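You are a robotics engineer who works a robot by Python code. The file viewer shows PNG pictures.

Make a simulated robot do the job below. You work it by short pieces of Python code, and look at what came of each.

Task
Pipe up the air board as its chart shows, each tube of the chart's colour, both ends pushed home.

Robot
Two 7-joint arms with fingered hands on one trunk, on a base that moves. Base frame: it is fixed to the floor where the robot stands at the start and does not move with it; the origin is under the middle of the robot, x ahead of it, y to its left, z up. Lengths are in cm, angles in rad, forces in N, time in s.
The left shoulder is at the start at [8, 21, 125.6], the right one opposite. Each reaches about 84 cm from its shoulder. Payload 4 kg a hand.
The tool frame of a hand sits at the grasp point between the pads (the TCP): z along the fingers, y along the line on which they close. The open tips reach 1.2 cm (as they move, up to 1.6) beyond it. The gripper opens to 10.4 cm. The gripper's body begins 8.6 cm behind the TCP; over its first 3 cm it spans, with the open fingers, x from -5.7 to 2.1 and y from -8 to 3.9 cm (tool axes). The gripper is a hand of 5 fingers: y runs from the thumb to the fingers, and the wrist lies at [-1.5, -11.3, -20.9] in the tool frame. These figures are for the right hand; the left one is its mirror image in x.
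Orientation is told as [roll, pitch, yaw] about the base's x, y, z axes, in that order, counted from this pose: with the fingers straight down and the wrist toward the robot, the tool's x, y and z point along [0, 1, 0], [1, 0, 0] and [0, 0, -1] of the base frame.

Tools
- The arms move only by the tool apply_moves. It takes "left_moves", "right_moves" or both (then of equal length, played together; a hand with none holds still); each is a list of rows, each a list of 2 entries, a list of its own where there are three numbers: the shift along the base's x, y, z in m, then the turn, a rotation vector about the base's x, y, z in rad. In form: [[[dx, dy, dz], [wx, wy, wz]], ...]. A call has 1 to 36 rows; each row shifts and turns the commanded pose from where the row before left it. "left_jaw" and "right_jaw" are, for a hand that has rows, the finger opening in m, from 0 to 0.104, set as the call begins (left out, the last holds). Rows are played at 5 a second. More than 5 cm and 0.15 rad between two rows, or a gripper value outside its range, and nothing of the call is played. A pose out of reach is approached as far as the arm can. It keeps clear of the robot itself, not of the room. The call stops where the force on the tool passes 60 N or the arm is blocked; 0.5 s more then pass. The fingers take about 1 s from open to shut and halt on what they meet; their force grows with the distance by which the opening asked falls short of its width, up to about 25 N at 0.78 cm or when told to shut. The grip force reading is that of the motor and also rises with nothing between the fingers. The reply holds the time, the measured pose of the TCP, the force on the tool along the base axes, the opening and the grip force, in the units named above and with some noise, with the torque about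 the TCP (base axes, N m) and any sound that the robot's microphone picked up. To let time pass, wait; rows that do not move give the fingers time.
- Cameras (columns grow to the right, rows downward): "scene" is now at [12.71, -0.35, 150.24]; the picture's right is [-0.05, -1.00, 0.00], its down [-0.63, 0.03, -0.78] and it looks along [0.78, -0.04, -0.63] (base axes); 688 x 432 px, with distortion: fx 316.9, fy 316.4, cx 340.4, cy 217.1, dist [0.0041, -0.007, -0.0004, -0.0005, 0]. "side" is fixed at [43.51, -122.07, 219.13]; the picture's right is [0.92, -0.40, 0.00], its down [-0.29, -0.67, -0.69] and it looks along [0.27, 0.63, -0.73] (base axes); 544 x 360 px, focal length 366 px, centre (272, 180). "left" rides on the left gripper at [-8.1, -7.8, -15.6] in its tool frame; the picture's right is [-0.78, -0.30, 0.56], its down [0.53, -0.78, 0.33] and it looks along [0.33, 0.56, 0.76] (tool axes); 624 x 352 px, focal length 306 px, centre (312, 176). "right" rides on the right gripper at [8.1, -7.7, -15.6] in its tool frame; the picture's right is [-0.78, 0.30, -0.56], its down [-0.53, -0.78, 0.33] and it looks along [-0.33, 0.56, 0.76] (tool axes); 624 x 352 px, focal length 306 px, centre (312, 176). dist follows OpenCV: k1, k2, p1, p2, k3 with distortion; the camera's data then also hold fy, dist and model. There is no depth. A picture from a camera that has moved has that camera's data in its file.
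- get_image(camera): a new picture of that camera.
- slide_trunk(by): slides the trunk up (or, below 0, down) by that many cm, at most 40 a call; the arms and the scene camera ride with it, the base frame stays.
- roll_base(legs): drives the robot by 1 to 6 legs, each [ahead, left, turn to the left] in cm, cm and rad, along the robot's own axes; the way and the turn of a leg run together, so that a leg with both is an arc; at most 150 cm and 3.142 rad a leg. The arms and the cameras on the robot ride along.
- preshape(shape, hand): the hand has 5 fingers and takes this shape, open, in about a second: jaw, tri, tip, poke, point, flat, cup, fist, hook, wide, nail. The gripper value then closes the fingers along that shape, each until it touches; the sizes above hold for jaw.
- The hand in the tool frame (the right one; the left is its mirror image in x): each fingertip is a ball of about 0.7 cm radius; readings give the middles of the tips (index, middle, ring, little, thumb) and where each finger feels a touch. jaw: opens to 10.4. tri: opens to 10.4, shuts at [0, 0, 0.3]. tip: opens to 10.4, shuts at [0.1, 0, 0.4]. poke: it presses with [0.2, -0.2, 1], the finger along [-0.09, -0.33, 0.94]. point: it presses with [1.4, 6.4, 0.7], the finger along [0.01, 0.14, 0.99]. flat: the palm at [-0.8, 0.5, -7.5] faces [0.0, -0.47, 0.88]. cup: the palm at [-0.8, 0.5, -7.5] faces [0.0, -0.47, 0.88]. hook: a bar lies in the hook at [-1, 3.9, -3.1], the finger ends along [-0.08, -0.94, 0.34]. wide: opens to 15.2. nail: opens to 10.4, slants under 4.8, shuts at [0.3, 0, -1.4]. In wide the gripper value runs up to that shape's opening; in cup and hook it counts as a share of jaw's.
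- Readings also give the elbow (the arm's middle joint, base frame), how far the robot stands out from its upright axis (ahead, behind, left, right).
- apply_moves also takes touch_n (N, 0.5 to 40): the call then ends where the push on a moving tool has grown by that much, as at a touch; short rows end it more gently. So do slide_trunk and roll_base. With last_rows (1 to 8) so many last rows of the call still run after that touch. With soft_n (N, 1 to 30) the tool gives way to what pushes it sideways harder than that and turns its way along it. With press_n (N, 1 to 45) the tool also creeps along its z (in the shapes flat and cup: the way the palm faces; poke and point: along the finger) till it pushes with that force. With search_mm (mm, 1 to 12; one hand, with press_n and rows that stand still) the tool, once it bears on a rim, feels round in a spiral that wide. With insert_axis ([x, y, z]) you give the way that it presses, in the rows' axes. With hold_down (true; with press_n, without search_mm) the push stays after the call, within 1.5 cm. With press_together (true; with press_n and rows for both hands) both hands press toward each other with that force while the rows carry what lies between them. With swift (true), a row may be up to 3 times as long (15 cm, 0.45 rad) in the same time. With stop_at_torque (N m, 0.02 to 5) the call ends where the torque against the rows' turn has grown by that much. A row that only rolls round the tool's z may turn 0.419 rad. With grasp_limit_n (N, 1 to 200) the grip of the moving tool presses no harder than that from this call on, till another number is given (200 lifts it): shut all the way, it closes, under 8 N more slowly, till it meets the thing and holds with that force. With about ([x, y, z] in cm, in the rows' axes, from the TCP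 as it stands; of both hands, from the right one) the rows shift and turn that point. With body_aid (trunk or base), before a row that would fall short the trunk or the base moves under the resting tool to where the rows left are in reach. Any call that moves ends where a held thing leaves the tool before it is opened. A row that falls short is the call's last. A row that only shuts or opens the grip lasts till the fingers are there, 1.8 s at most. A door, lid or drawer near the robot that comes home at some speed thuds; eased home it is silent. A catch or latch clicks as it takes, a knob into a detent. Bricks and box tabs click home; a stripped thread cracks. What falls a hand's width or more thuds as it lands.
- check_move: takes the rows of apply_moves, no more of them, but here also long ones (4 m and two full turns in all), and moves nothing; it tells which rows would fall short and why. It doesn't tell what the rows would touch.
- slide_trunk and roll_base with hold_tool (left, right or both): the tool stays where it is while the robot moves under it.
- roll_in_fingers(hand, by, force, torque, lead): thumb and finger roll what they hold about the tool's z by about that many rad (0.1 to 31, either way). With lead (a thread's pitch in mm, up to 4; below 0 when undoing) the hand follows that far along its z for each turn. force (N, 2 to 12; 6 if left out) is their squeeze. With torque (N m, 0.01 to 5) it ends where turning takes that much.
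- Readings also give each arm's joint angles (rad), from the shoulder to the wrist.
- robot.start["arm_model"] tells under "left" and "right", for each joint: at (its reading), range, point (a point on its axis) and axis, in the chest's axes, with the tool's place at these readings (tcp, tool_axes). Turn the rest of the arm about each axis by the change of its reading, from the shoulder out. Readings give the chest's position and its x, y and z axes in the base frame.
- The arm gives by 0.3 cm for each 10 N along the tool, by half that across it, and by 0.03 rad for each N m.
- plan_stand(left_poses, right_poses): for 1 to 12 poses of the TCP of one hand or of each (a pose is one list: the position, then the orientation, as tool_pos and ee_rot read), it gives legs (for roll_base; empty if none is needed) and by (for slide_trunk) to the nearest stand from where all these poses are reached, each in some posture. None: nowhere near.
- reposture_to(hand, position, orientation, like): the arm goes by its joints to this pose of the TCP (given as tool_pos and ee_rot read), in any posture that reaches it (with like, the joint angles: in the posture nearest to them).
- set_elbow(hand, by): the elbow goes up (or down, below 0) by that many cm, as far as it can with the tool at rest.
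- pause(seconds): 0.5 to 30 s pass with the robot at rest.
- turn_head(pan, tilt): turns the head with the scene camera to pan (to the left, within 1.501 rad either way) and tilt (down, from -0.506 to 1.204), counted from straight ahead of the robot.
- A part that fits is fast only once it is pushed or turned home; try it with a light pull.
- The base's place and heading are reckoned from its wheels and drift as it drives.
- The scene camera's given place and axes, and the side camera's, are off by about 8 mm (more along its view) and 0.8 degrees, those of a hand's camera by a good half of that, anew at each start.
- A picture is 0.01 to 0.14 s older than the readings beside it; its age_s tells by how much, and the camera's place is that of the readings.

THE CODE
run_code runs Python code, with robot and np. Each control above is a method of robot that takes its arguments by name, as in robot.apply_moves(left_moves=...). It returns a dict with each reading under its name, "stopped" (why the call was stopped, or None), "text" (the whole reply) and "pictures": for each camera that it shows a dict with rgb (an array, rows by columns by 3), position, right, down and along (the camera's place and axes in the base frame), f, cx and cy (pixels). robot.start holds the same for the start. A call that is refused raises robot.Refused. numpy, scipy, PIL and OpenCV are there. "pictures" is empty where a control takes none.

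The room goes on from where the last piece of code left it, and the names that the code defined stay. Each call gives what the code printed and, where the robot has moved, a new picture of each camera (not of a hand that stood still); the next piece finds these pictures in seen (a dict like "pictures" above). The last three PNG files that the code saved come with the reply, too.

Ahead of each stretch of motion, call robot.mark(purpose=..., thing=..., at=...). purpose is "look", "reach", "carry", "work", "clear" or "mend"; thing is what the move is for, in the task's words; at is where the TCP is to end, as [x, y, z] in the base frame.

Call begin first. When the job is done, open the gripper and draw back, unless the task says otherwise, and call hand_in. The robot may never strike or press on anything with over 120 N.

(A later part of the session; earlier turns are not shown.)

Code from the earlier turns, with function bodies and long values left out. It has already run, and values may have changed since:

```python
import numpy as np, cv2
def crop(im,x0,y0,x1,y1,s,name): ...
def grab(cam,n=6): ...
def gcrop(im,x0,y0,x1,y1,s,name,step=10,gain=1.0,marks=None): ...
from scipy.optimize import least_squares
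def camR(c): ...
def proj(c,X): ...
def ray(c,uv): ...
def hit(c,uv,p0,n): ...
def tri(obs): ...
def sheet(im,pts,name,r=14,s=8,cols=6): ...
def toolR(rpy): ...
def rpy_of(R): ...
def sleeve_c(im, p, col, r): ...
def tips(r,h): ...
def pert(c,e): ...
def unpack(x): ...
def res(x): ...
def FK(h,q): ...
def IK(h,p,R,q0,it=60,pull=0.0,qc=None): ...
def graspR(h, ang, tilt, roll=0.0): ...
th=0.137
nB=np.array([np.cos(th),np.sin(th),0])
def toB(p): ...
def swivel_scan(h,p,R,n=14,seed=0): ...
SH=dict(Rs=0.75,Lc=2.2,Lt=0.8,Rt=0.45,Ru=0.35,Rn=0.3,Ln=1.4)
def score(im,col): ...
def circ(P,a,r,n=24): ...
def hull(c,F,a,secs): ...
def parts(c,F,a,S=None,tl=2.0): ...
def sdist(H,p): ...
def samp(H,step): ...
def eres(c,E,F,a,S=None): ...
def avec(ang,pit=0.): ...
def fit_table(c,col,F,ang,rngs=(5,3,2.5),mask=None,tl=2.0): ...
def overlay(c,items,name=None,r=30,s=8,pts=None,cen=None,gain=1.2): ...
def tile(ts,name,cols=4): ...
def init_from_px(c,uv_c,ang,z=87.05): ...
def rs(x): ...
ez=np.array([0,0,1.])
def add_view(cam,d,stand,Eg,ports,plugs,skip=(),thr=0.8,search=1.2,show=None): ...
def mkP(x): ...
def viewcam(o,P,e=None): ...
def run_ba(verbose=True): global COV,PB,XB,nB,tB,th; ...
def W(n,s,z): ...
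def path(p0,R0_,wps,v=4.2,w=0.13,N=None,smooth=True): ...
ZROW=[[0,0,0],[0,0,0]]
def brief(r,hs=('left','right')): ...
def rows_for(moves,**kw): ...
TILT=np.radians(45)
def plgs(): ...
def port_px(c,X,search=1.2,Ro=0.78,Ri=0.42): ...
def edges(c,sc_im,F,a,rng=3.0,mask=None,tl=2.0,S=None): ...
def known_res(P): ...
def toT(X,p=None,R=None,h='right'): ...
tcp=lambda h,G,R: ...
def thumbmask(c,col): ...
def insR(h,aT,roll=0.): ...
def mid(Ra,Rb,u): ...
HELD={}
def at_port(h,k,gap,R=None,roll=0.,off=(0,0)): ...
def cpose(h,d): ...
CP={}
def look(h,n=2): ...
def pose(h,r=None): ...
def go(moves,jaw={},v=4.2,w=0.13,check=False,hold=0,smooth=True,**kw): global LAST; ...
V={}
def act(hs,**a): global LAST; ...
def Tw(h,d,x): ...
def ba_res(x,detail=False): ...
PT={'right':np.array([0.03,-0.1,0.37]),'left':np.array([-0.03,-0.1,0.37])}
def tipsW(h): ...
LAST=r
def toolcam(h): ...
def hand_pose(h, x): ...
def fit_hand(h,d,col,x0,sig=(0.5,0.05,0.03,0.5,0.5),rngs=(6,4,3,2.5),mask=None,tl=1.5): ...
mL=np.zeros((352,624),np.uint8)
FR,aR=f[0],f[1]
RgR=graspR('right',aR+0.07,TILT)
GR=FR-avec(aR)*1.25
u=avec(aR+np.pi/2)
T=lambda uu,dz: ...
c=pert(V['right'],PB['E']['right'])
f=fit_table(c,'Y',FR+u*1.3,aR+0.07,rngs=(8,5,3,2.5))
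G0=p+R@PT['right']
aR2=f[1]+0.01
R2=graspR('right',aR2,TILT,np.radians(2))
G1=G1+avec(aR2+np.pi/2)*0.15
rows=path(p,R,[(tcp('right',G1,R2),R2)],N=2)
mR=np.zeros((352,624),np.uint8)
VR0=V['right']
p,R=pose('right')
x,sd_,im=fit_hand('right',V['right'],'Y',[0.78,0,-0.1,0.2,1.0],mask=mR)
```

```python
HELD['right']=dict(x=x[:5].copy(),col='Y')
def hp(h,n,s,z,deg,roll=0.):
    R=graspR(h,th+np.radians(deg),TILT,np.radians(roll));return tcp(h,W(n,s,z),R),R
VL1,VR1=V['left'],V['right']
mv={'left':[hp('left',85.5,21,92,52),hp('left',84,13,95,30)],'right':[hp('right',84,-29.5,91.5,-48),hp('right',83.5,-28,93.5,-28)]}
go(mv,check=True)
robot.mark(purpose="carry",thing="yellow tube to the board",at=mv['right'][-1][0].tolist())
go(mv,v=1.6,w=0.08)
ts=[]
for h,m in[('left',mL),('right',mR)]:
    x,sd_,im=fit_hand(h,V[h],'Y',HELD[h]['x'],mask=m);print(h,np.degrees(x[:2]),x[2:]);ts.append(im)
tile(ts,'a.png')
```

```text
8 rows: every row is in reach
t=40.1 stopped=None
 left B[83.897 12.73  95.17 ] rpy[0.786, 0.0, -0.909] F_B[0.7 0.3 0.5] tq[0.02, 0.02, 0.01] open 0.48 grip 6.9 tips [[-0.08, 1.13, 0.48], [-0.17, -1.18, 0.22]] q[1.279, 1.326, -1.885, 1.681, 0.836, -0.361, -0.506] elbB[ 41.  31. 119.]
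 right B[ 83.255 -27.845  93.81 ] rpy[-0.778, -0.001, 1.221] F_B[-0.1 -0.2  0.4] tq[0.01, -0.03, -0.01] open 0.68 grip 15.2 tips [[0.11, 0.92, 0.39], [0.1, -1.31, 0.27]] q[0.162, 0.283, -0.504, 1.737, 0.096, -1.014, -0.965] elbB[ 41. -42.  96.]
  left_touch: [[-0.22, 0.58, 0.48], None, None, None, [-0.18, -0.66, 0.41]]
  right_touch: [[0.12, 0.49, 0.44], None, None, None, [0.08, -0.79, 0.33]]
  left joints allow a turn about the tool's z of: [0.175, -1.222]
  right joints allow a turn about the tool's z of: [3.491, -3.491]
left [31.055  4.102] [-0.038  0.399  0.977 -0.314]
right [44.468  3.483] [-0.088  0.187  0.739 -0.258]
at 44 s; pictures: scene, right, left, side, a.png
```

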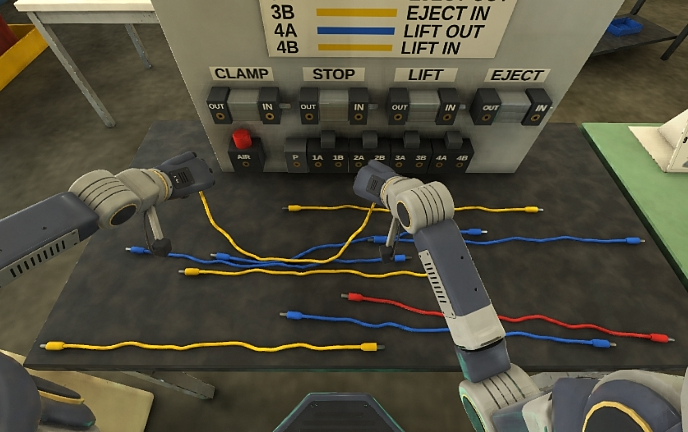

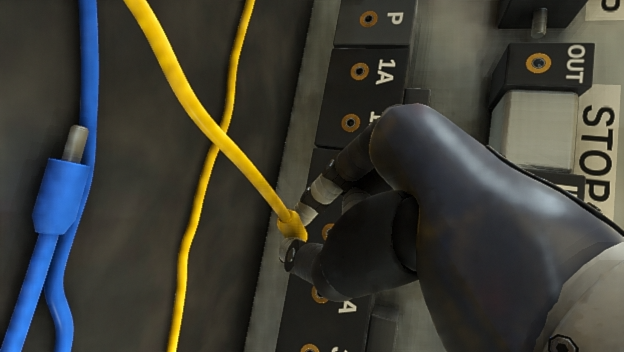

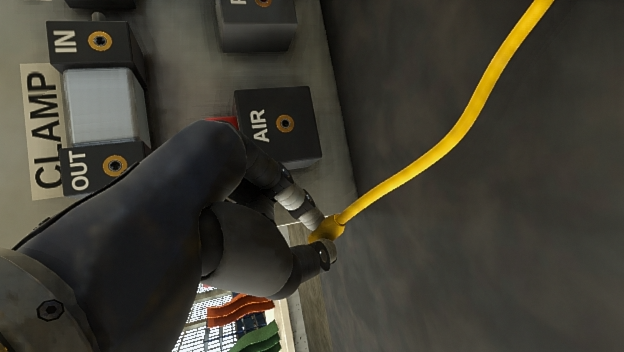

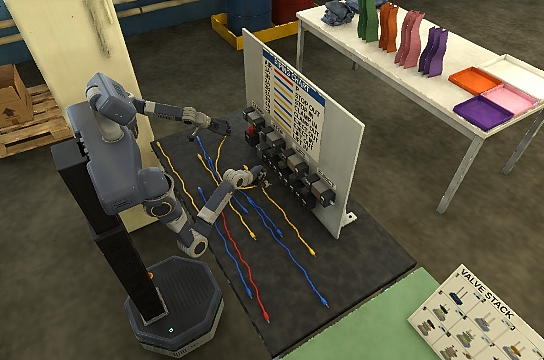

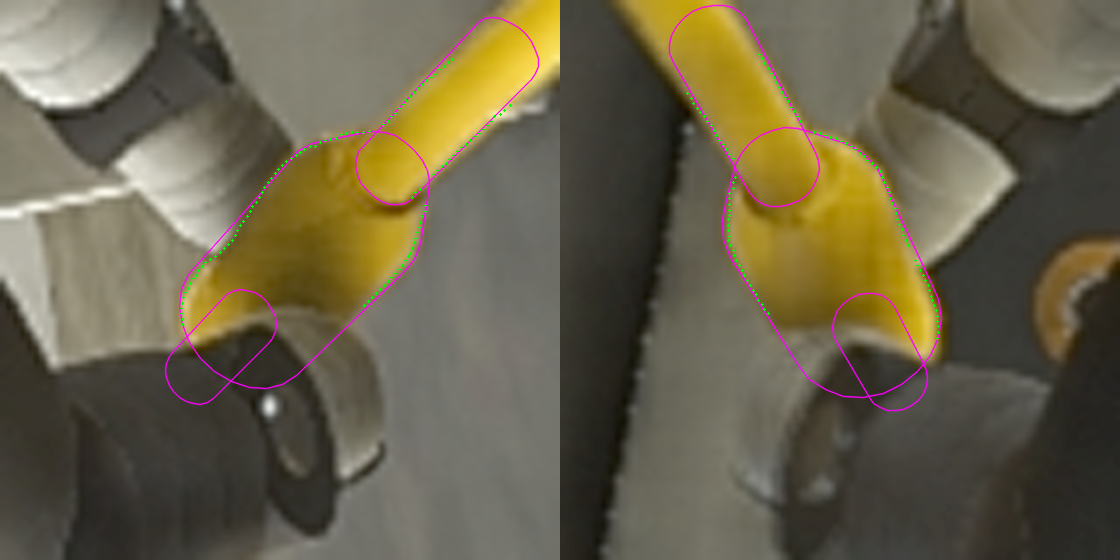

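```python
for h in('left','right'):
    o=add_view(h,V[h],1,PB['E'],PB['ports'],{},thr=0.92);print(h,list(o['ports']))
run_ba()
fit_hand.__defaults__=((0.5,0.05,0.03,0.5,0.5),(6,4,3,2.5),None,0.8)
MASK={'left':mL,'right':mR}
def refit(h,name='a.png',show=True):
    x,sd_,im=fit_hand(h,V[h],HELD[h]['col'],np.r_[HELD[h]['x'][0],0.02,-0.05 if h=='left' else -0.1,HELD[h]['x'][3:5]],mask=MASK[h])
    HELD[h]['x']=x[:5].copy();F,a=hand_pose(h,x);HELD[h]['F']=F+a*0.25;HELD[h]['a']=a
    print(h,'in hand: tilt,yaw',np.degrees(x[:2]).round(1),'y,off,front,edge',x[2:].round(2),'sd',np.degrees(sd_[:2]).round(1));return im
tile([refit('left'),refit('right')],'a.png')
pe,Re=at_port('right','2B',1.3)
mv={'left':[hp('left',84.5,16,87.6,42)],'right':[(pe,Re)]}
print(toB(pe),rpy_of(Re));go(mv,check=True)
```

```text
left ['CLAMP OUT', 'CLAMP IN', 'AIR']
right ['STOP OUT', 'P', '1A', '1B']
scene [ 0.146  0.988 -0.598] [14.194 -2.306  2.498] sd [0.143 0.159 0.113] [1.887 1.599 1.603]
side [-0.247  0.307  0.15 ] [ 9.249 -2.242 -0.798] sd [0.499 0.559 0.377] [3.412 3.122 3.189]
left [ 0.093  0.042 -0.092] [-3.826  2.347 -0.548] sd [0.061 0.076 0.115] [2.481 1.761 1.46 ]
right [0.548 0.363 0.709] [ 1.639  3.04  -3.102] sd [0.061 0.064 0.096] [2.194 1.941 1.16 ]
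zt,th,n,s,zu,zl,du [ 86.738   0.139  90.804 -26.583 107.475  94.023   0.031] sd [0.085 0.002 0.09  0.179 0.073 0.071 0.023] odo [-0.166  0.042  0.005]
ds [ 0.001  0.016  0.02   0.01   0.011  0.009  0.016  0.03   0.009  0.013 -0.052 -0.03  -0.033 -0.017 -0.005 -0.012 -0.018 -0.009]
[(0, 'scene', 33, 0.21), (1, 'scene', 33, 0.3), (2, 'left', 8, 0.11), (3, 'left', 7, 0.09), (4, 'right', 4, 0.11), (5, 'right', 6, 0.09), (6, 'side', 30, 0.41), (7, 'right', 4, 0.1), (8, 'scene', 25, 0.08), (9, 'right', 2, 0.13), (10, 'right', 4, 0.08), (11, 'right', 2, 0.1), (12, 'left', 3, 0.05), (13, 'right', 4, 0.05)]
left in hand: tilt,yaw [30.2  2.6] y,off,front,edge [-0.05  0.39  0.97 -0.36] sd [2.  1.7]
right in hand: tilt,yaw [44.  2.] y,off,front,edge [-0.1   0.18  0.77 -0.26] sd [1.5 1.9]
[ 86.827 -27.896  94.514] [-0.769  0.     1.676]
5 rows: every row is in reach
at 45 s; pictures: scene, left, side, a.png
```

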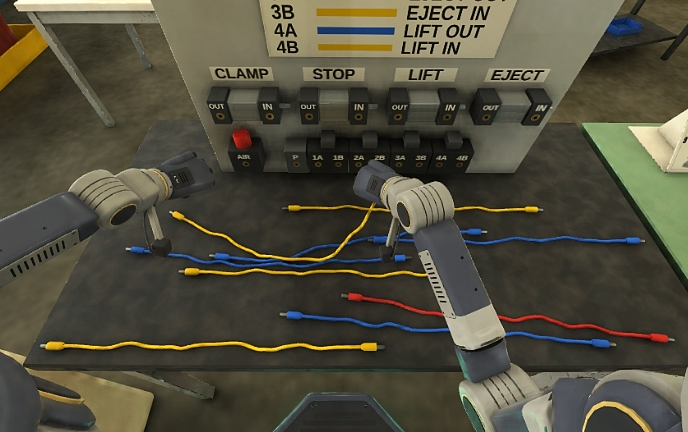

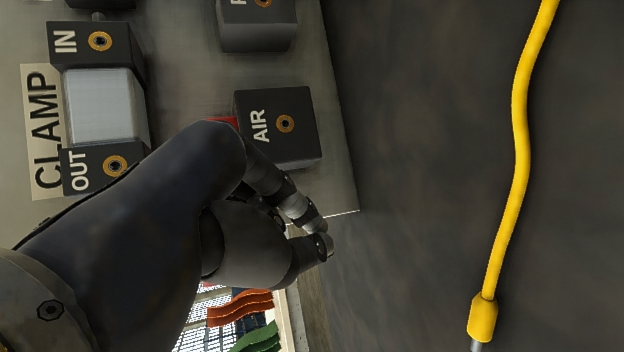

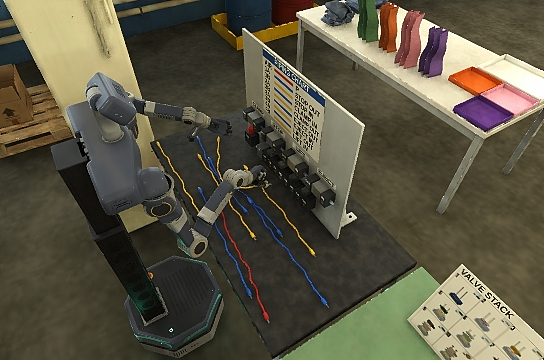

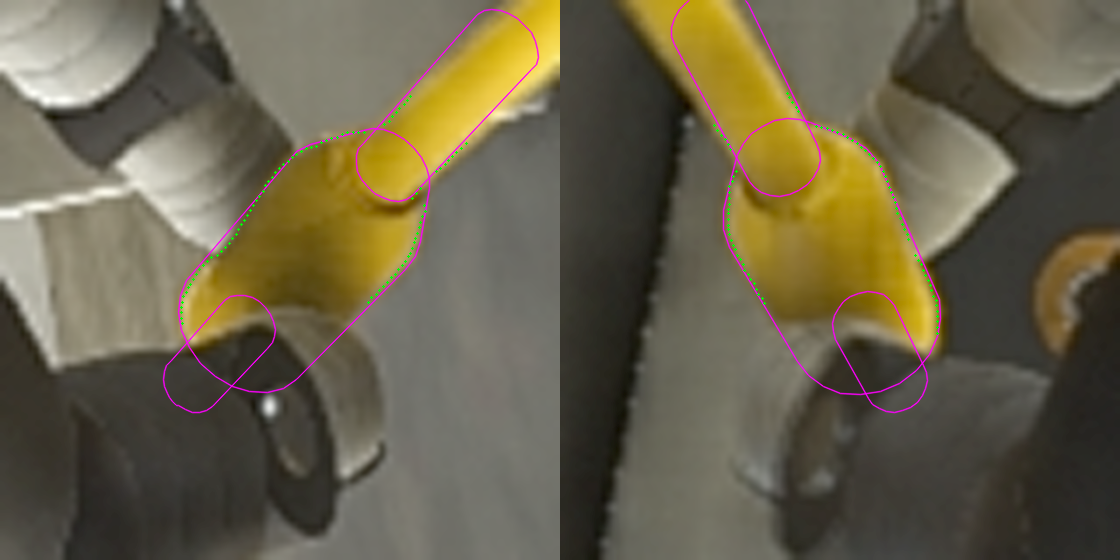

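```python
HELD.pop('left')
V['right']=look('right');V['left']=look('left');im0=refit('right')
pe,Re=at_port('right','2B',1.3)
robot.mark(purpose="carry",thing="yellow tube to port 2B",at=pe.tolist())
go({'right':[(pe,Re)]},v=1.2,w=0.07)
im1=refit('right')
def register(h,d=None,thr=0.92,skip=()):
    d=d or V[h];c=pert(d,PB['E'][h]);ob={}
    for k,X in PB['ports'].items():
        if k in skip or (X-c['position'])@c['along']<5:continue
        uv=proj(c,X)[0]
        if 0<uv[0]<624 and 0<uv[1]<352:
            uv,q=port_px(c,X,0.6)
            if q>thr:ob[k]=uv
    if not ob: print('no ports');return np.zeros(3),ob
    def rr(e):
        c2=dict(c,position=c['position']+e);return np.r_[((proj(c2,[PB['ports'][k] for k in ob])-np.array(list(ob.values())))/0.3).ravel(),e/0.13]
    so=least_squares(rr,np.zeros(3),loss='soft_l1');print('register',list(ob),'delta B',toB(so.x),'rms px',round(float(np.sqrt(np.mean(so.fun[:-3]**2))*0.3),2));return so.x,ob
dl,ob=register('right')
def nose(h,dl=0):
    p,R=pose(h);H=HELD[h];return p+dl+R@(H['F']+H['a']*SH['Ln']),R@H['a']
N_,a_=nose('right',dl);print('nose-port',toB(N_-PB['ports']['2B']),'axis',toB(a_))
tile([im0,im1],'a.png')
```

```text
right in hand: tilt,yaw [42.2  2.7] y,off,front,edge [-0.1   0.26  0.9  -0.23] sd [1.7 2. ]
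t=45.9 stopped=stopped in row 1 (left hand): the held thing left the tool; the commanded pose is now the measured one
 right B[ 83.262 -27.833  93.86 ] rpy[-0.778, 0.001, 1.221] F_B[-0.5 -0.2 -0.4] tq[0.02, 0.03, 0.0] open 0.63 grip 7.2 tips [[0.11, 1.02, 0.51], [0.1, -1.31, 0.27]] q[0.161, 0.283, -0.503, 1.737, 0.094, -1.016, -0.963] elbB[ 41. -42.  96.]
  right_touch: [[0.24, 0.48, 0.5], None, None, None, [0.25, -0.8, 0.47]]
  right joints allow a turn about the tool's z of: [3.491, -3.491]
  stopped in row 1 (left hand): the held thing left the tool; the commanded pose is now the measured one
right in hand: tilt,yaw [43.7  1.6] y,off,front,edge [-0.1   0.3   0.79 -0.28] sd [1.6 2. ]
register ['STOP OUT', 'P', '1A', '1B'] delta B [0.029 0.027 0.111] rms px 0.07
nose-port [-5.085 -1.059 -0.611] axis [ 0.895 -0.446  0.014]
at 46 s; pictures: scene, side, a.png
```

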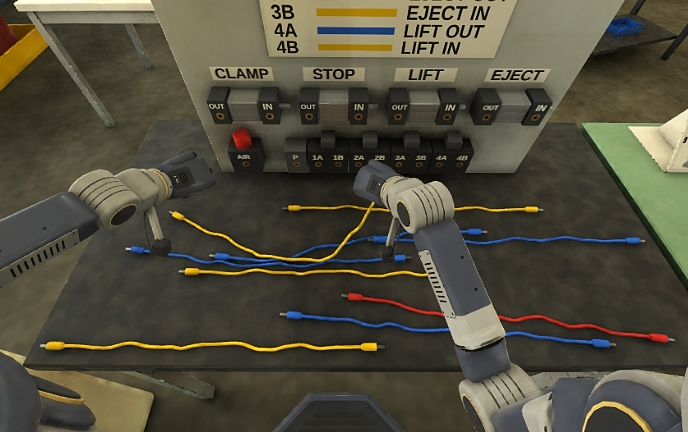

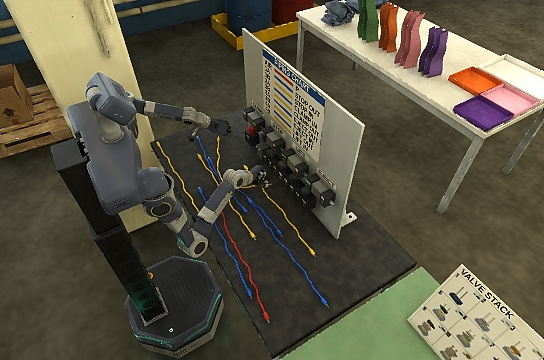

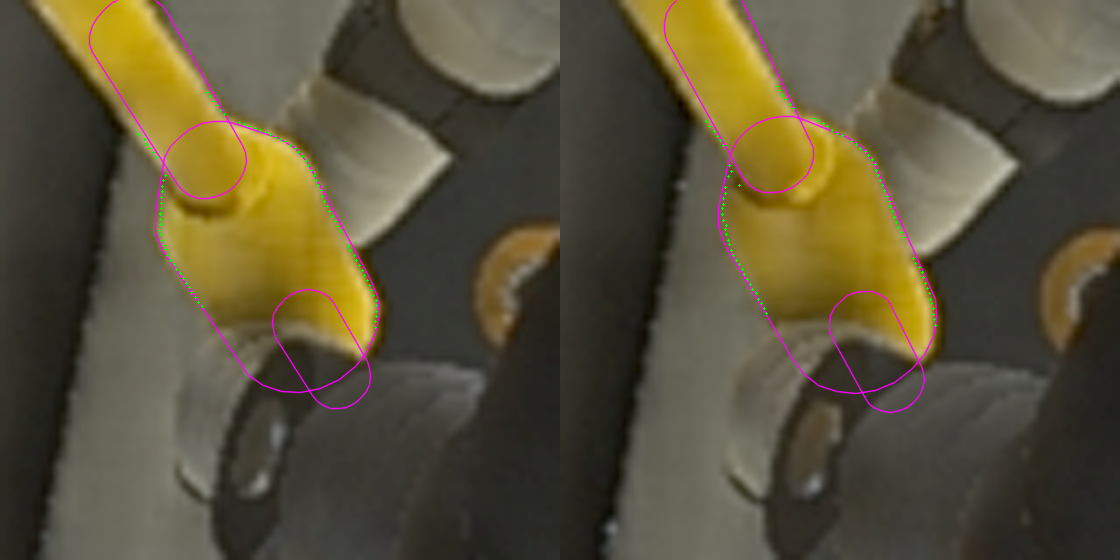

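```python
def quick(h):
    d=robot.get_image(camera=h)['pictures'][h];V[h]=d;CP[h]=cpose(h,d);return d
def act(hs,pics=True,**a):
    global LAST
    LAST=robot.apply_moves(**a);brief(LAST,hs)
    if pics:
        for h in hs: quick(h)
    return LAST
HELD['right']['F'],HELD['right']['a']=hand_pose('right',np.r_[np.radians([43.3,2.0]),-0.1,0.3,1.07])
pe,Re=at_port('right','2B',0.5);pe=pe-dl
rows=path(*pose('right'),[(pe,Re)],v=1.0,w=0.08)
fw=[[(nB*0.0025).tolist(),[0,0,0]]]*8
robot.mark(purpose="carry",thing="yellow tube to port 2B",at=pe.tolist())
act(['right'],right_moves=rows);VA=V['right'];pA=pose('right')
if LAST['stopped'] is None:
    robot.mark(purpose="work",thing="yellow tube into port 2B",at=(pe+nB*2).tolist())
    act(['right'],right_moves=fw,touch_n=3);VB=V['right'];print('advanced',toB(pose('right')[0]-pA[0]))
    im1=refit('right');dl,ob=register('right');N_,a_=nose('right',dl);print('nose-port',toB(N_-PB['ports']['2B']),'axis',toB(a_))
    tile([gcrop(VA['rgb'],260,190,340,270,7,None,step=20,gain=1.5),im1],'a.png')
```

```text
t=48.0 stopped=None
 right B[ 87.447 -27.945  94.66 ] rpy[-0.757, -0.003, 1.676] F_B[ 0.1 -0.4 -1.2] tq[-0.02, -0.03, -0.01] open 0.63 grip 6.8 tips [[0.11, 1.02, 0.51], [0.1, -1.31, 0.27]] q[0.318, 0.515, -0.483, 1.482, 0.778, -1.129, -1.62] elbB[ 47. -45.  98.]
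  right_touch: [[0.2, 0.46, 0.51], None, None, None, [0.21, -0.77, 0.34]]
  right joints allow a turn about the tool's z of: [1.047, -3.491]
t=50.6 stopped=stopped in row 6 (right hand): the force on the tool changed by as much as was asked; the commanded pose now lies on the row's line, as far along as the tool got
 right B[ 88.305 -27.944  94.59 ] rpy[-0.757, -0.004, 1.67] F_B[ 0.2 -0.2  0.2] tq[0.03, -0.01, 0.02] open 0.73 grip 10.2 tips [[0.31, 0.3, 0.2], [-0.03, -0.77, 0.11]] q[0.307, 0.541, -0.478, 1.442, 0.791, -1.115, -1.628] elbB[ 47. -45.  99.]
  right joints allow a turn about the tool's z of: [1.047, -3.316]
  stopped in row 6 (right hand): the force on the tool changed by as much as was asked; the commanded pose now lies on the row's line, as far along as the tool got
advanced [ 1.015 -0.102 -0.108]
right in hand: tilt,yaw [50.2  1.1] y,off,front,edge [-0.1   0.47  0.78 -0.2 ] sd [30.1  2.9]
register ['CLAMP IN', 'STOP OUT', 'P', '1A', '1B', '3A'] delta B [-0.106  0.085  0.085] rms px 0.1
nose-port [ 0.269  0.025 -0.463] axis [ 0.993 -0.018 -0.119]
at 51 s; pictures: scene, right, side, a.png
```

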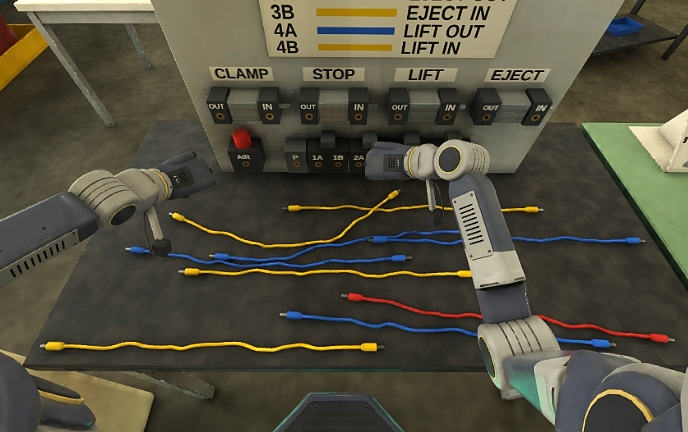

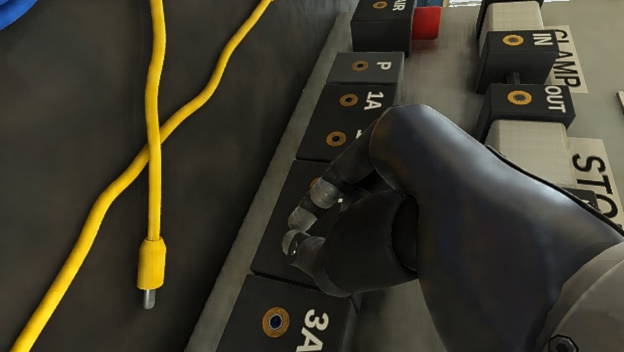

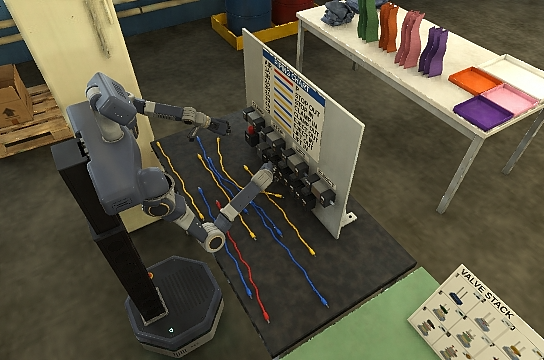

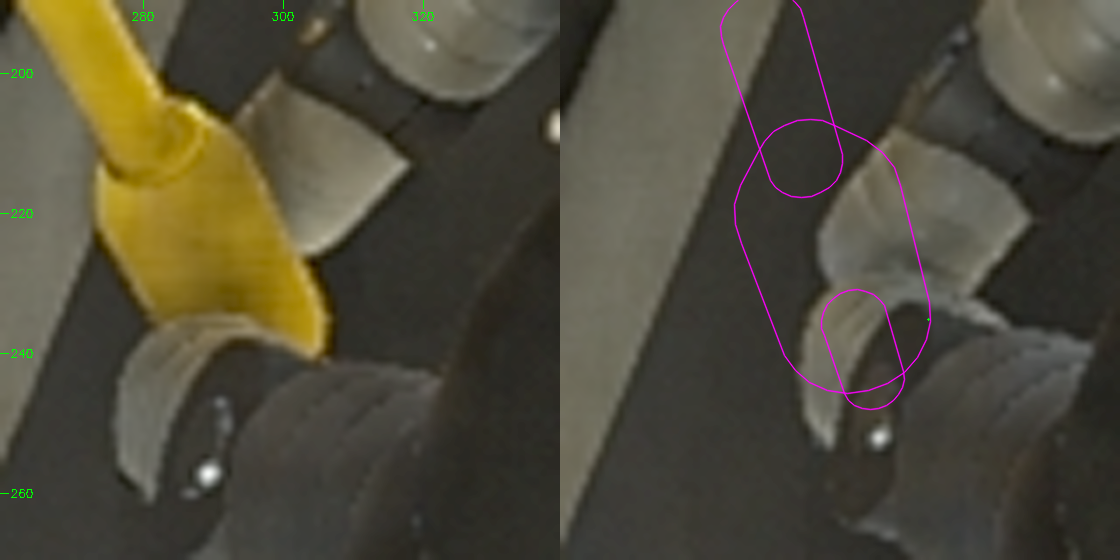

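```python
HELD.clear()
V['left']=look('left');c=pert(V['left'],PB['E']['left']);ang=th+np.radians(52)
f=fit_table(c,'Y',init_from_px(c,(482,319),ang,PB['zt']),ang,rngs=(6,4,3,2.5));FL,aL=f[0],f[1];print('L',toB(FL),np.degrees(aL-th),f[2],f[4])
a=overlay(c,[(FL,avec(aL))],r=45,s=7,pts=f[3])
V['right']=look('right');c=pert(V['right'],PB['E']['right']);ang=th-np.radians(48)
f=fit_table(c,'Y',init_from_px(c,(151,264),ang,PB['zt']),ang,rngs=(6,4,3,2.5));FR,aR=f[0],f[1];print('R',toB(FR),np.degrees(aR-th),f[2],f[4])
tile([a,overlay(c,[(FR,avec(aR))],r=45,s=7,pts=f[3])],'a.png')
robot.mark(purpose="mend",thing="yellow tube for 2B, left end",at=(FL+ez*4).tolist())
LAST=robot.preshape(shape='nail',hand='left');brief(LAST,['left']);print(LAST['left_fingertips']);quick('left')
RgL=graspR('left',aL,np.radians(48));GL=FL-avec(aL)*1.6
go({'left':[(GL+ez*4.0-RgL@np.array([-0.3,0,-0.6]),RgL)]},jaw={'left':2.6});print(LAST['left_fingertips'])
V['left']=look('left');gcrop(V['left']['rgb'],200,130,400,330,5,'b.png',step=20,gain=1.5,marks=proj(toolcam('left'),LAST['left_fingertips']));
```

```text
L [81.026 20.41  86.738] 64.9727872570927 0.5318560384059262 -0.22380813107071063
R [ 88.447 -33.171  86.738] -50.94621712962471 0.4326354889173279 -0.2759994577770903
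t=52.0 stopped=None
 left B[83.887 12.774 95.17 ] rpy[0.789, 0.0, -0.91] F_B[-0.3  0.3  0. ] tq[0.01, -0.02, 0.0] open 9.19 grip 0.0 tips [[0.05, 5.54, 0.36], [-0.06, -5.45, 0.28]] q[1.281, 1.326, -1.885, 1.681, 0.836, -0.363, -0.504] elbB[ 41.  31. 119.]
[[0.05, 5.54, 0.36], [0.86, -0.35, -4.8], [2.49, -0.68, -5.75], [3.54, -0.96, -6.37], [-0.06, -5.45, 0.28]]
t=53.8 stopped=None
 left B[80.689 19.352 90.57 ] rpy[0.838, 0.005, -0.3] F_B[ 0.  -0.7 -0.1] tq[-0.07, -0.02, 0.03] open 2.71 grip 0.0 tips [[-0.16, 1.91, -1.37], [-0.18, -2.32, -1.51]] q[1.381, 0.735, -1.665, 1.703, -0.035, -0.887, -0.113] elbB[ 36.  22. 103.]
  left joints allow a turn about the tool's z of: [3.665, -3.142]
[[-0.16, 1.91, -1.37], [0.71, -0.41, -4.69], [2.42, -0.71, -5.6], [3.54, -0.87, -6.23], [-0.18, -2.32, -1.51]]
at 54 s; pictures: scene, right, left, side, a.png, b.png
```

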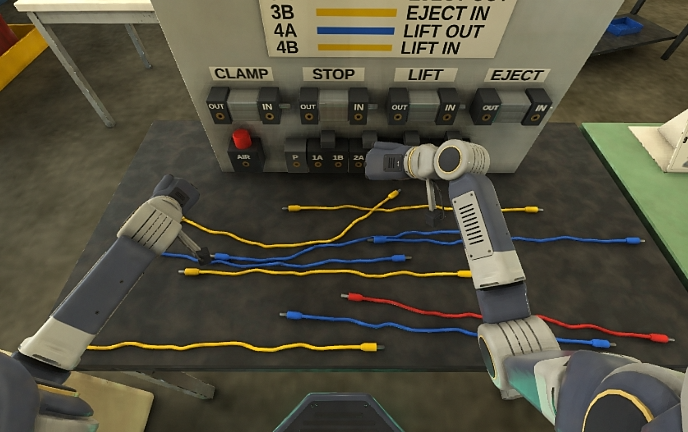

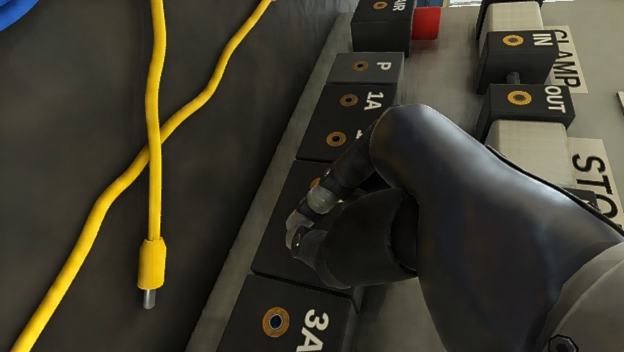

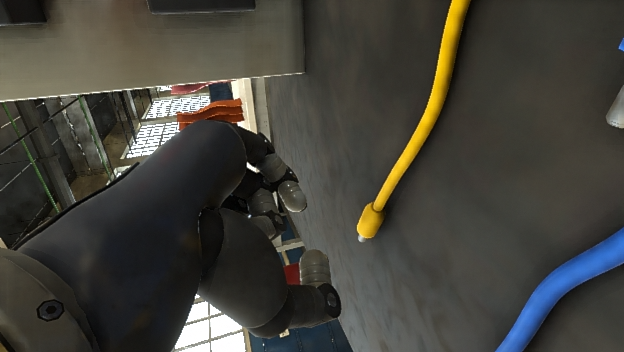

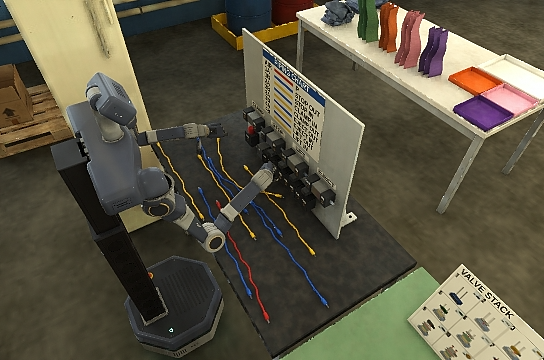

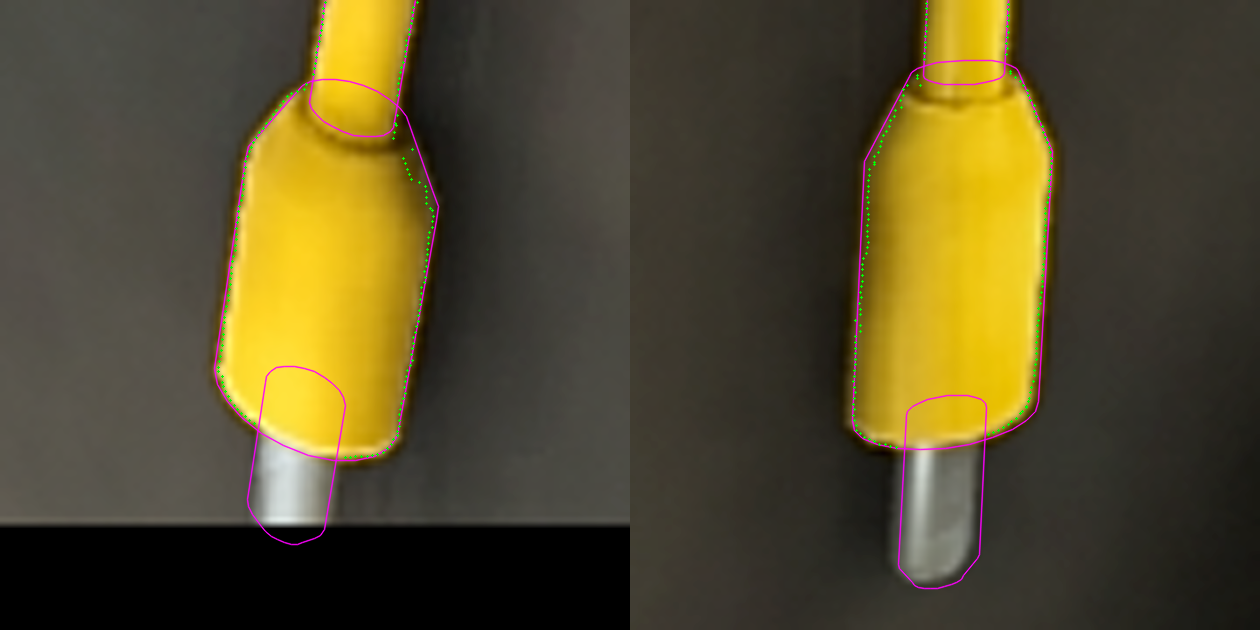

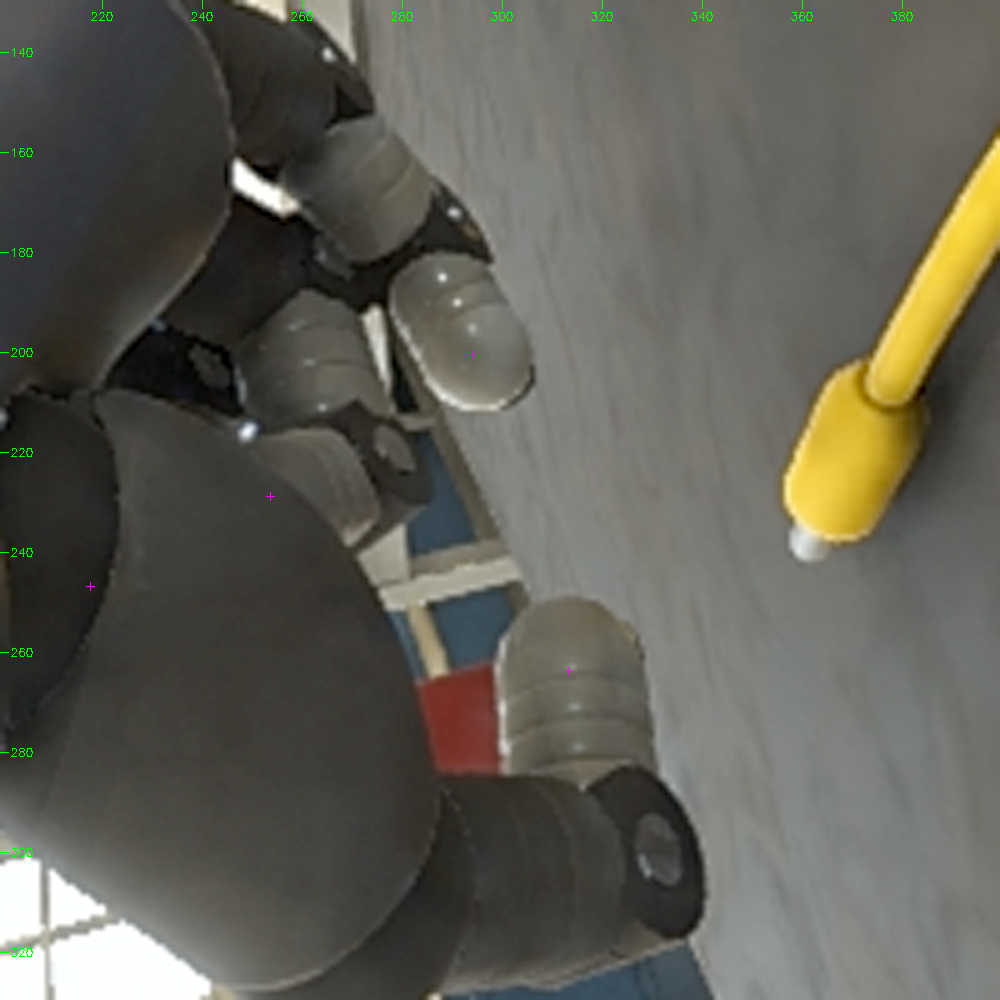

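```python
SH.update(Lc=2.2,Lt=0.52,Rt=0.43,Ln=1.4)
fit_table.__defaults__=((5,3,2.5),None,0.6)
c=pert(V['left'],PB['E']['left']);f=fit_table(c,'Y',FL,aL,rngs=(6,4,3,2.5));print('L',toB(f[0]),np.degrees(f[1]-th),f[2],f[4]);a0=overlay(c,[(f[0],avec(f[1]))],r=45,s=7,pts=f[3])
FL,aL=(f[0]+FL)/2,(f[1]+aL)/2
PTN={'left':np.array([-0.2,-0.2,-1.42]),'right':np.array([0.2,-0.2,-1.42])}
RgL=graspR('left',aL,np.radians(48));GL=FL-avec(aL)*1.6
tn=lambda h,G,R:np.array(G)-R@PTN[h]
robot.mark(purpose="mend",thing="yellow tube for 2B, left end",at=tn('left',GL,RgL).tolist())
go({'left':[(tn('left',GL+ez*1.5,RgL),RgL),(tn('left',GL-ez*0.7,RgL),RgL)]},v=0.5,touch_n=3.5)
print(tipsW('left'),toB(GL));V['left']=look('left');VA=V['left']
c=pert(V['left'],PB['E']['left']);f=fit_table(c,'Y',FL,aL,rngs=(6,4,3,2.5));print('L',toB(f[0]),np.degrees(f[1]-th),f[2],f[4])
tile([a0,overlay(c,[(f[0],avec(f[1]))],r=55,s=7,pts=f[3],gain=1.5)],'a.png')
```

```text
L [81.252 20.662 86.738] 65.78563047261875 0.5962292503723593 -0.21319435453712748
t=56.8 stopped=stopped in row 12 (left hand): the force on the tool changed by as much as was asked; the commanded pose now lies on the row's line, as far along as the tool got
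 left B[81.265 19.998 86.03 ] rpy[0.839, -0.002, -0.292] F_B[-0.4 -0.7  1.1] tq[-0.01, 0.01, 0.01] open 2.61 grip 0.1 tips [[-0.13, 2.03, -1.42], [-0.21, -2.2, -1.51]] q[1.386, 0.654, -1.682, 1.564, -0.145, -0.754, -0.073] elbB[ 36.  21. 102.]
  left_touch: [None, None, None, None, [-0.82, -1.65, -0.79]]
  left joints allow a turn about the tool's z of: [3.491, -2.967]
  stopped in row 12 (left hand): the force on the tool changed by as much as was asked; the commanded pose now lies on the row's line, as far along as the tool got
[[82.65  18.319 86.996]
 [78.757 19.98  86.984]] [80.472 19.082 86.738]
L [81.439 20.706 86.738] 61.548794255549645 0.9894825084408941 -0.11472731918400031
at 57 s; pictures: scene, left, side, a.png
```

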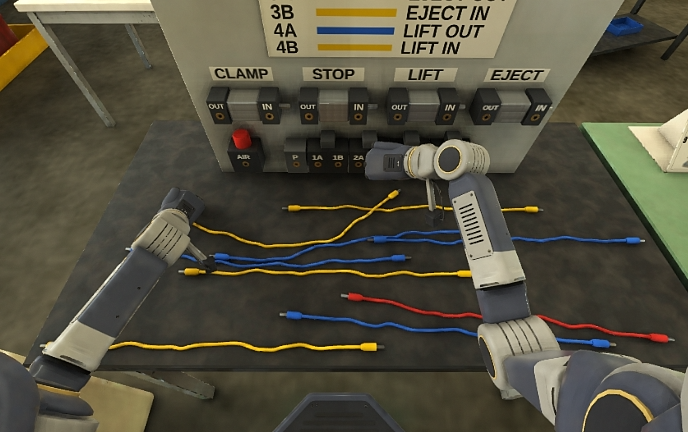

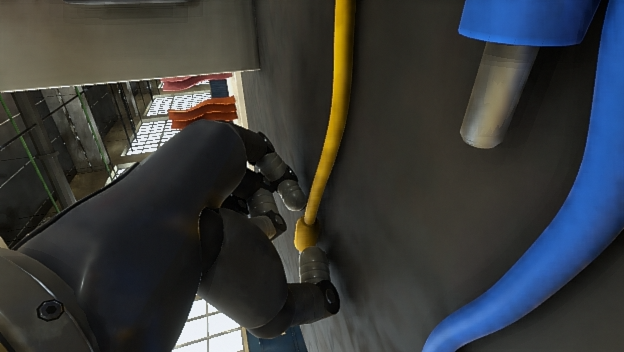

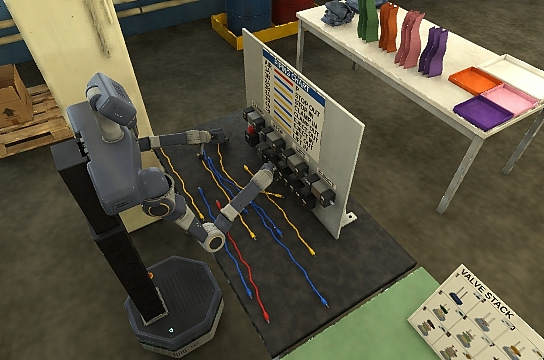

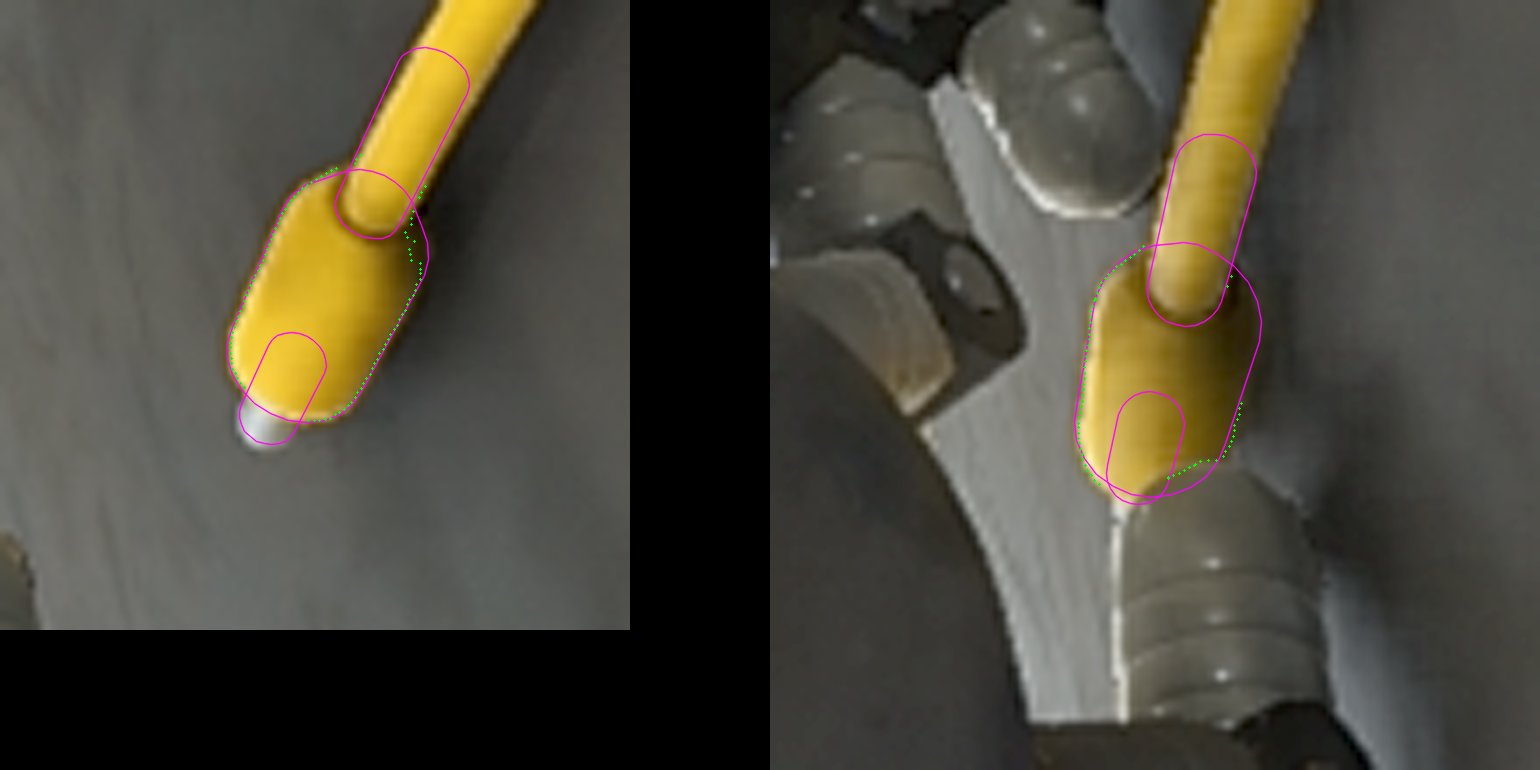

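```python
robot.mark(purpose="mend",thing="yellow tube for 2B, left end",at=(pose('left')[0]+ez*2).tolist())
act(['left'],left_moves=[ZROW]*4,left_jaw=0.0,press_n=3,insert_axis=[0,0,-1],grasp_limit_n=15);VB=V['left']
p,R=pose('left');go({'left':[(p+ez*2.0,R)]},v=0.8);VC=V['left']
tile([gcrop(x['rgb'],265,180,355,290,6,None,step=20,gain=1.5) for x in(VA,VB,VC)],'a.png')
```

```text
t=58.5 stopped=None
 left B[81.155 19.933 86.07 ] rpy[0.839, -0.004, -0.292] F_B[-0.6 -0.3  3.8] tq[-0.05, 0.0, -0.01] open 0.87 grip 14.5 tips [[-0.36, 1.09, -1.26], [-0.13, -1.43, -1.45]] q[1.388, 0.654, -1.682, 1.564, -0.145, -0.75, -0.073] elbB[ 36.  21. 102.]
  left_mean force: [0.47, 0.06, 3.58]
  left_touch: [[-0.17, 0.54, -0.76], None, None, None, [-0.09, -0.77, -0.98]]
  right_mean force: [-0.04, 0.29, -0.12]
  left joints allow a turn about the tool's z of: [3.491, -2.967]
t=59.8 stopped=None
 left B[81.049 20.119 87.91 ] rpy[0.839, -0.002, -0.292] F_B[-0.4  0.8 -0.7] tq[0.02, 0.01, -0.01] open 0.81 grip 7.5 tips [[-0.36, 1.09, -1.26], [-0.13, -1.43, -1.45]] q[1.389, 0.686, -1.672, 1.616, -0.098, -0.799, -0.098] elbB[ 36.  21. 102.]
  left_touch: [[-0.23, 0.56, -1.03], None, None, None, [-0.09, -0.79, -1.1]]
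  left joints allow a turn about the tool's z of: [3.665, -3.142]
at 60 s; pictures: scene, left, side, a.png
```

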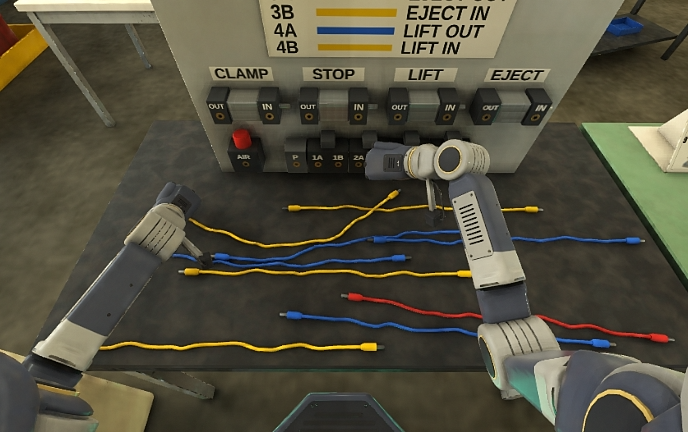

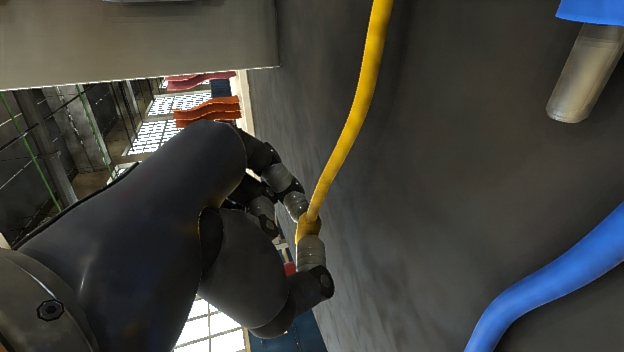

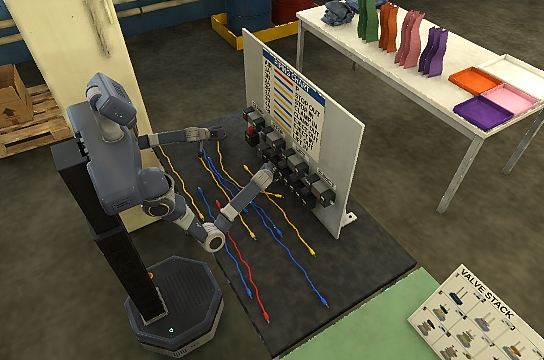

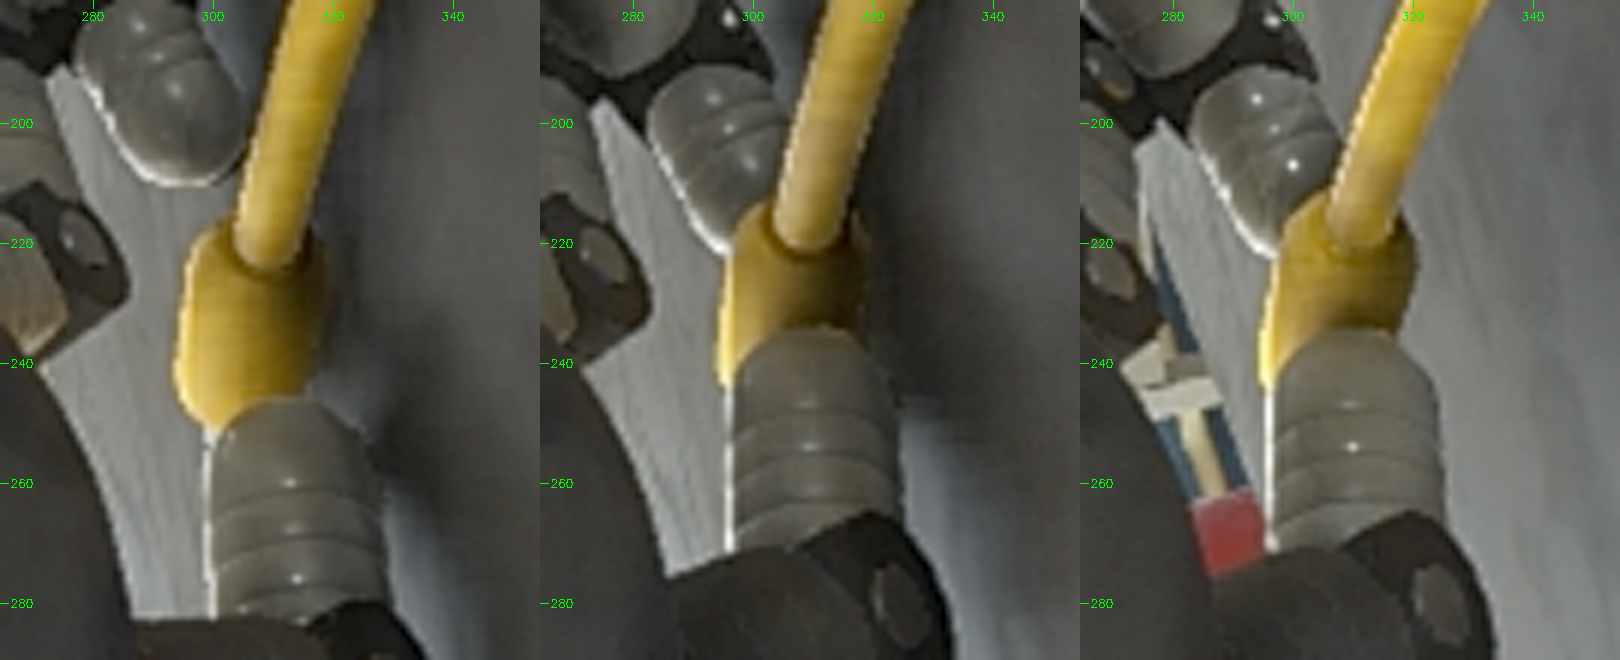

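```python
robot.mark(purpose="mend",thing="yellow tube for 2B, left end",at=pose('left')[0].tolist())
act(['left'],left_moves=[ZROW]*6,left_jaw=0.0,grasp_limit_n=200);VD=V['left']
tile([gcrop(x['rgb'],265,180,355,290,7,None,step=20,gain=1.5) for x in(VC,VD)],'a.png')
```

```text
t=61.1 stopped=None
 left B[81.055 20.088 87.91 ] rpy[0.841, -0.001, -0.292] F_B[ 0.8 -1.2  0.8] tq[0.03, 0.0, 0.04] open 0.72 grip 11.3 tips [[-0.52, 0.99, -1.4], [-0.3, -1.37, -1.48]] q[1.388, 0.686, -1.672, 1.616, -0.098, -0.799, -0.098] elbB[ 36.  21. 102.]
  left_mean force: [-0.15, -0.07, -0.17]
  left_touch: [[-0.31, 0.55, -0.9], None, None, None, [-0.18, -0.8, -1.1]]
  right_mean force: [0.07, 0.06, -0.02]
  left joints allow a turn about the tool's z of: [3.665, -3.142]
at 61 s; pictures: scene, side, a.png
```

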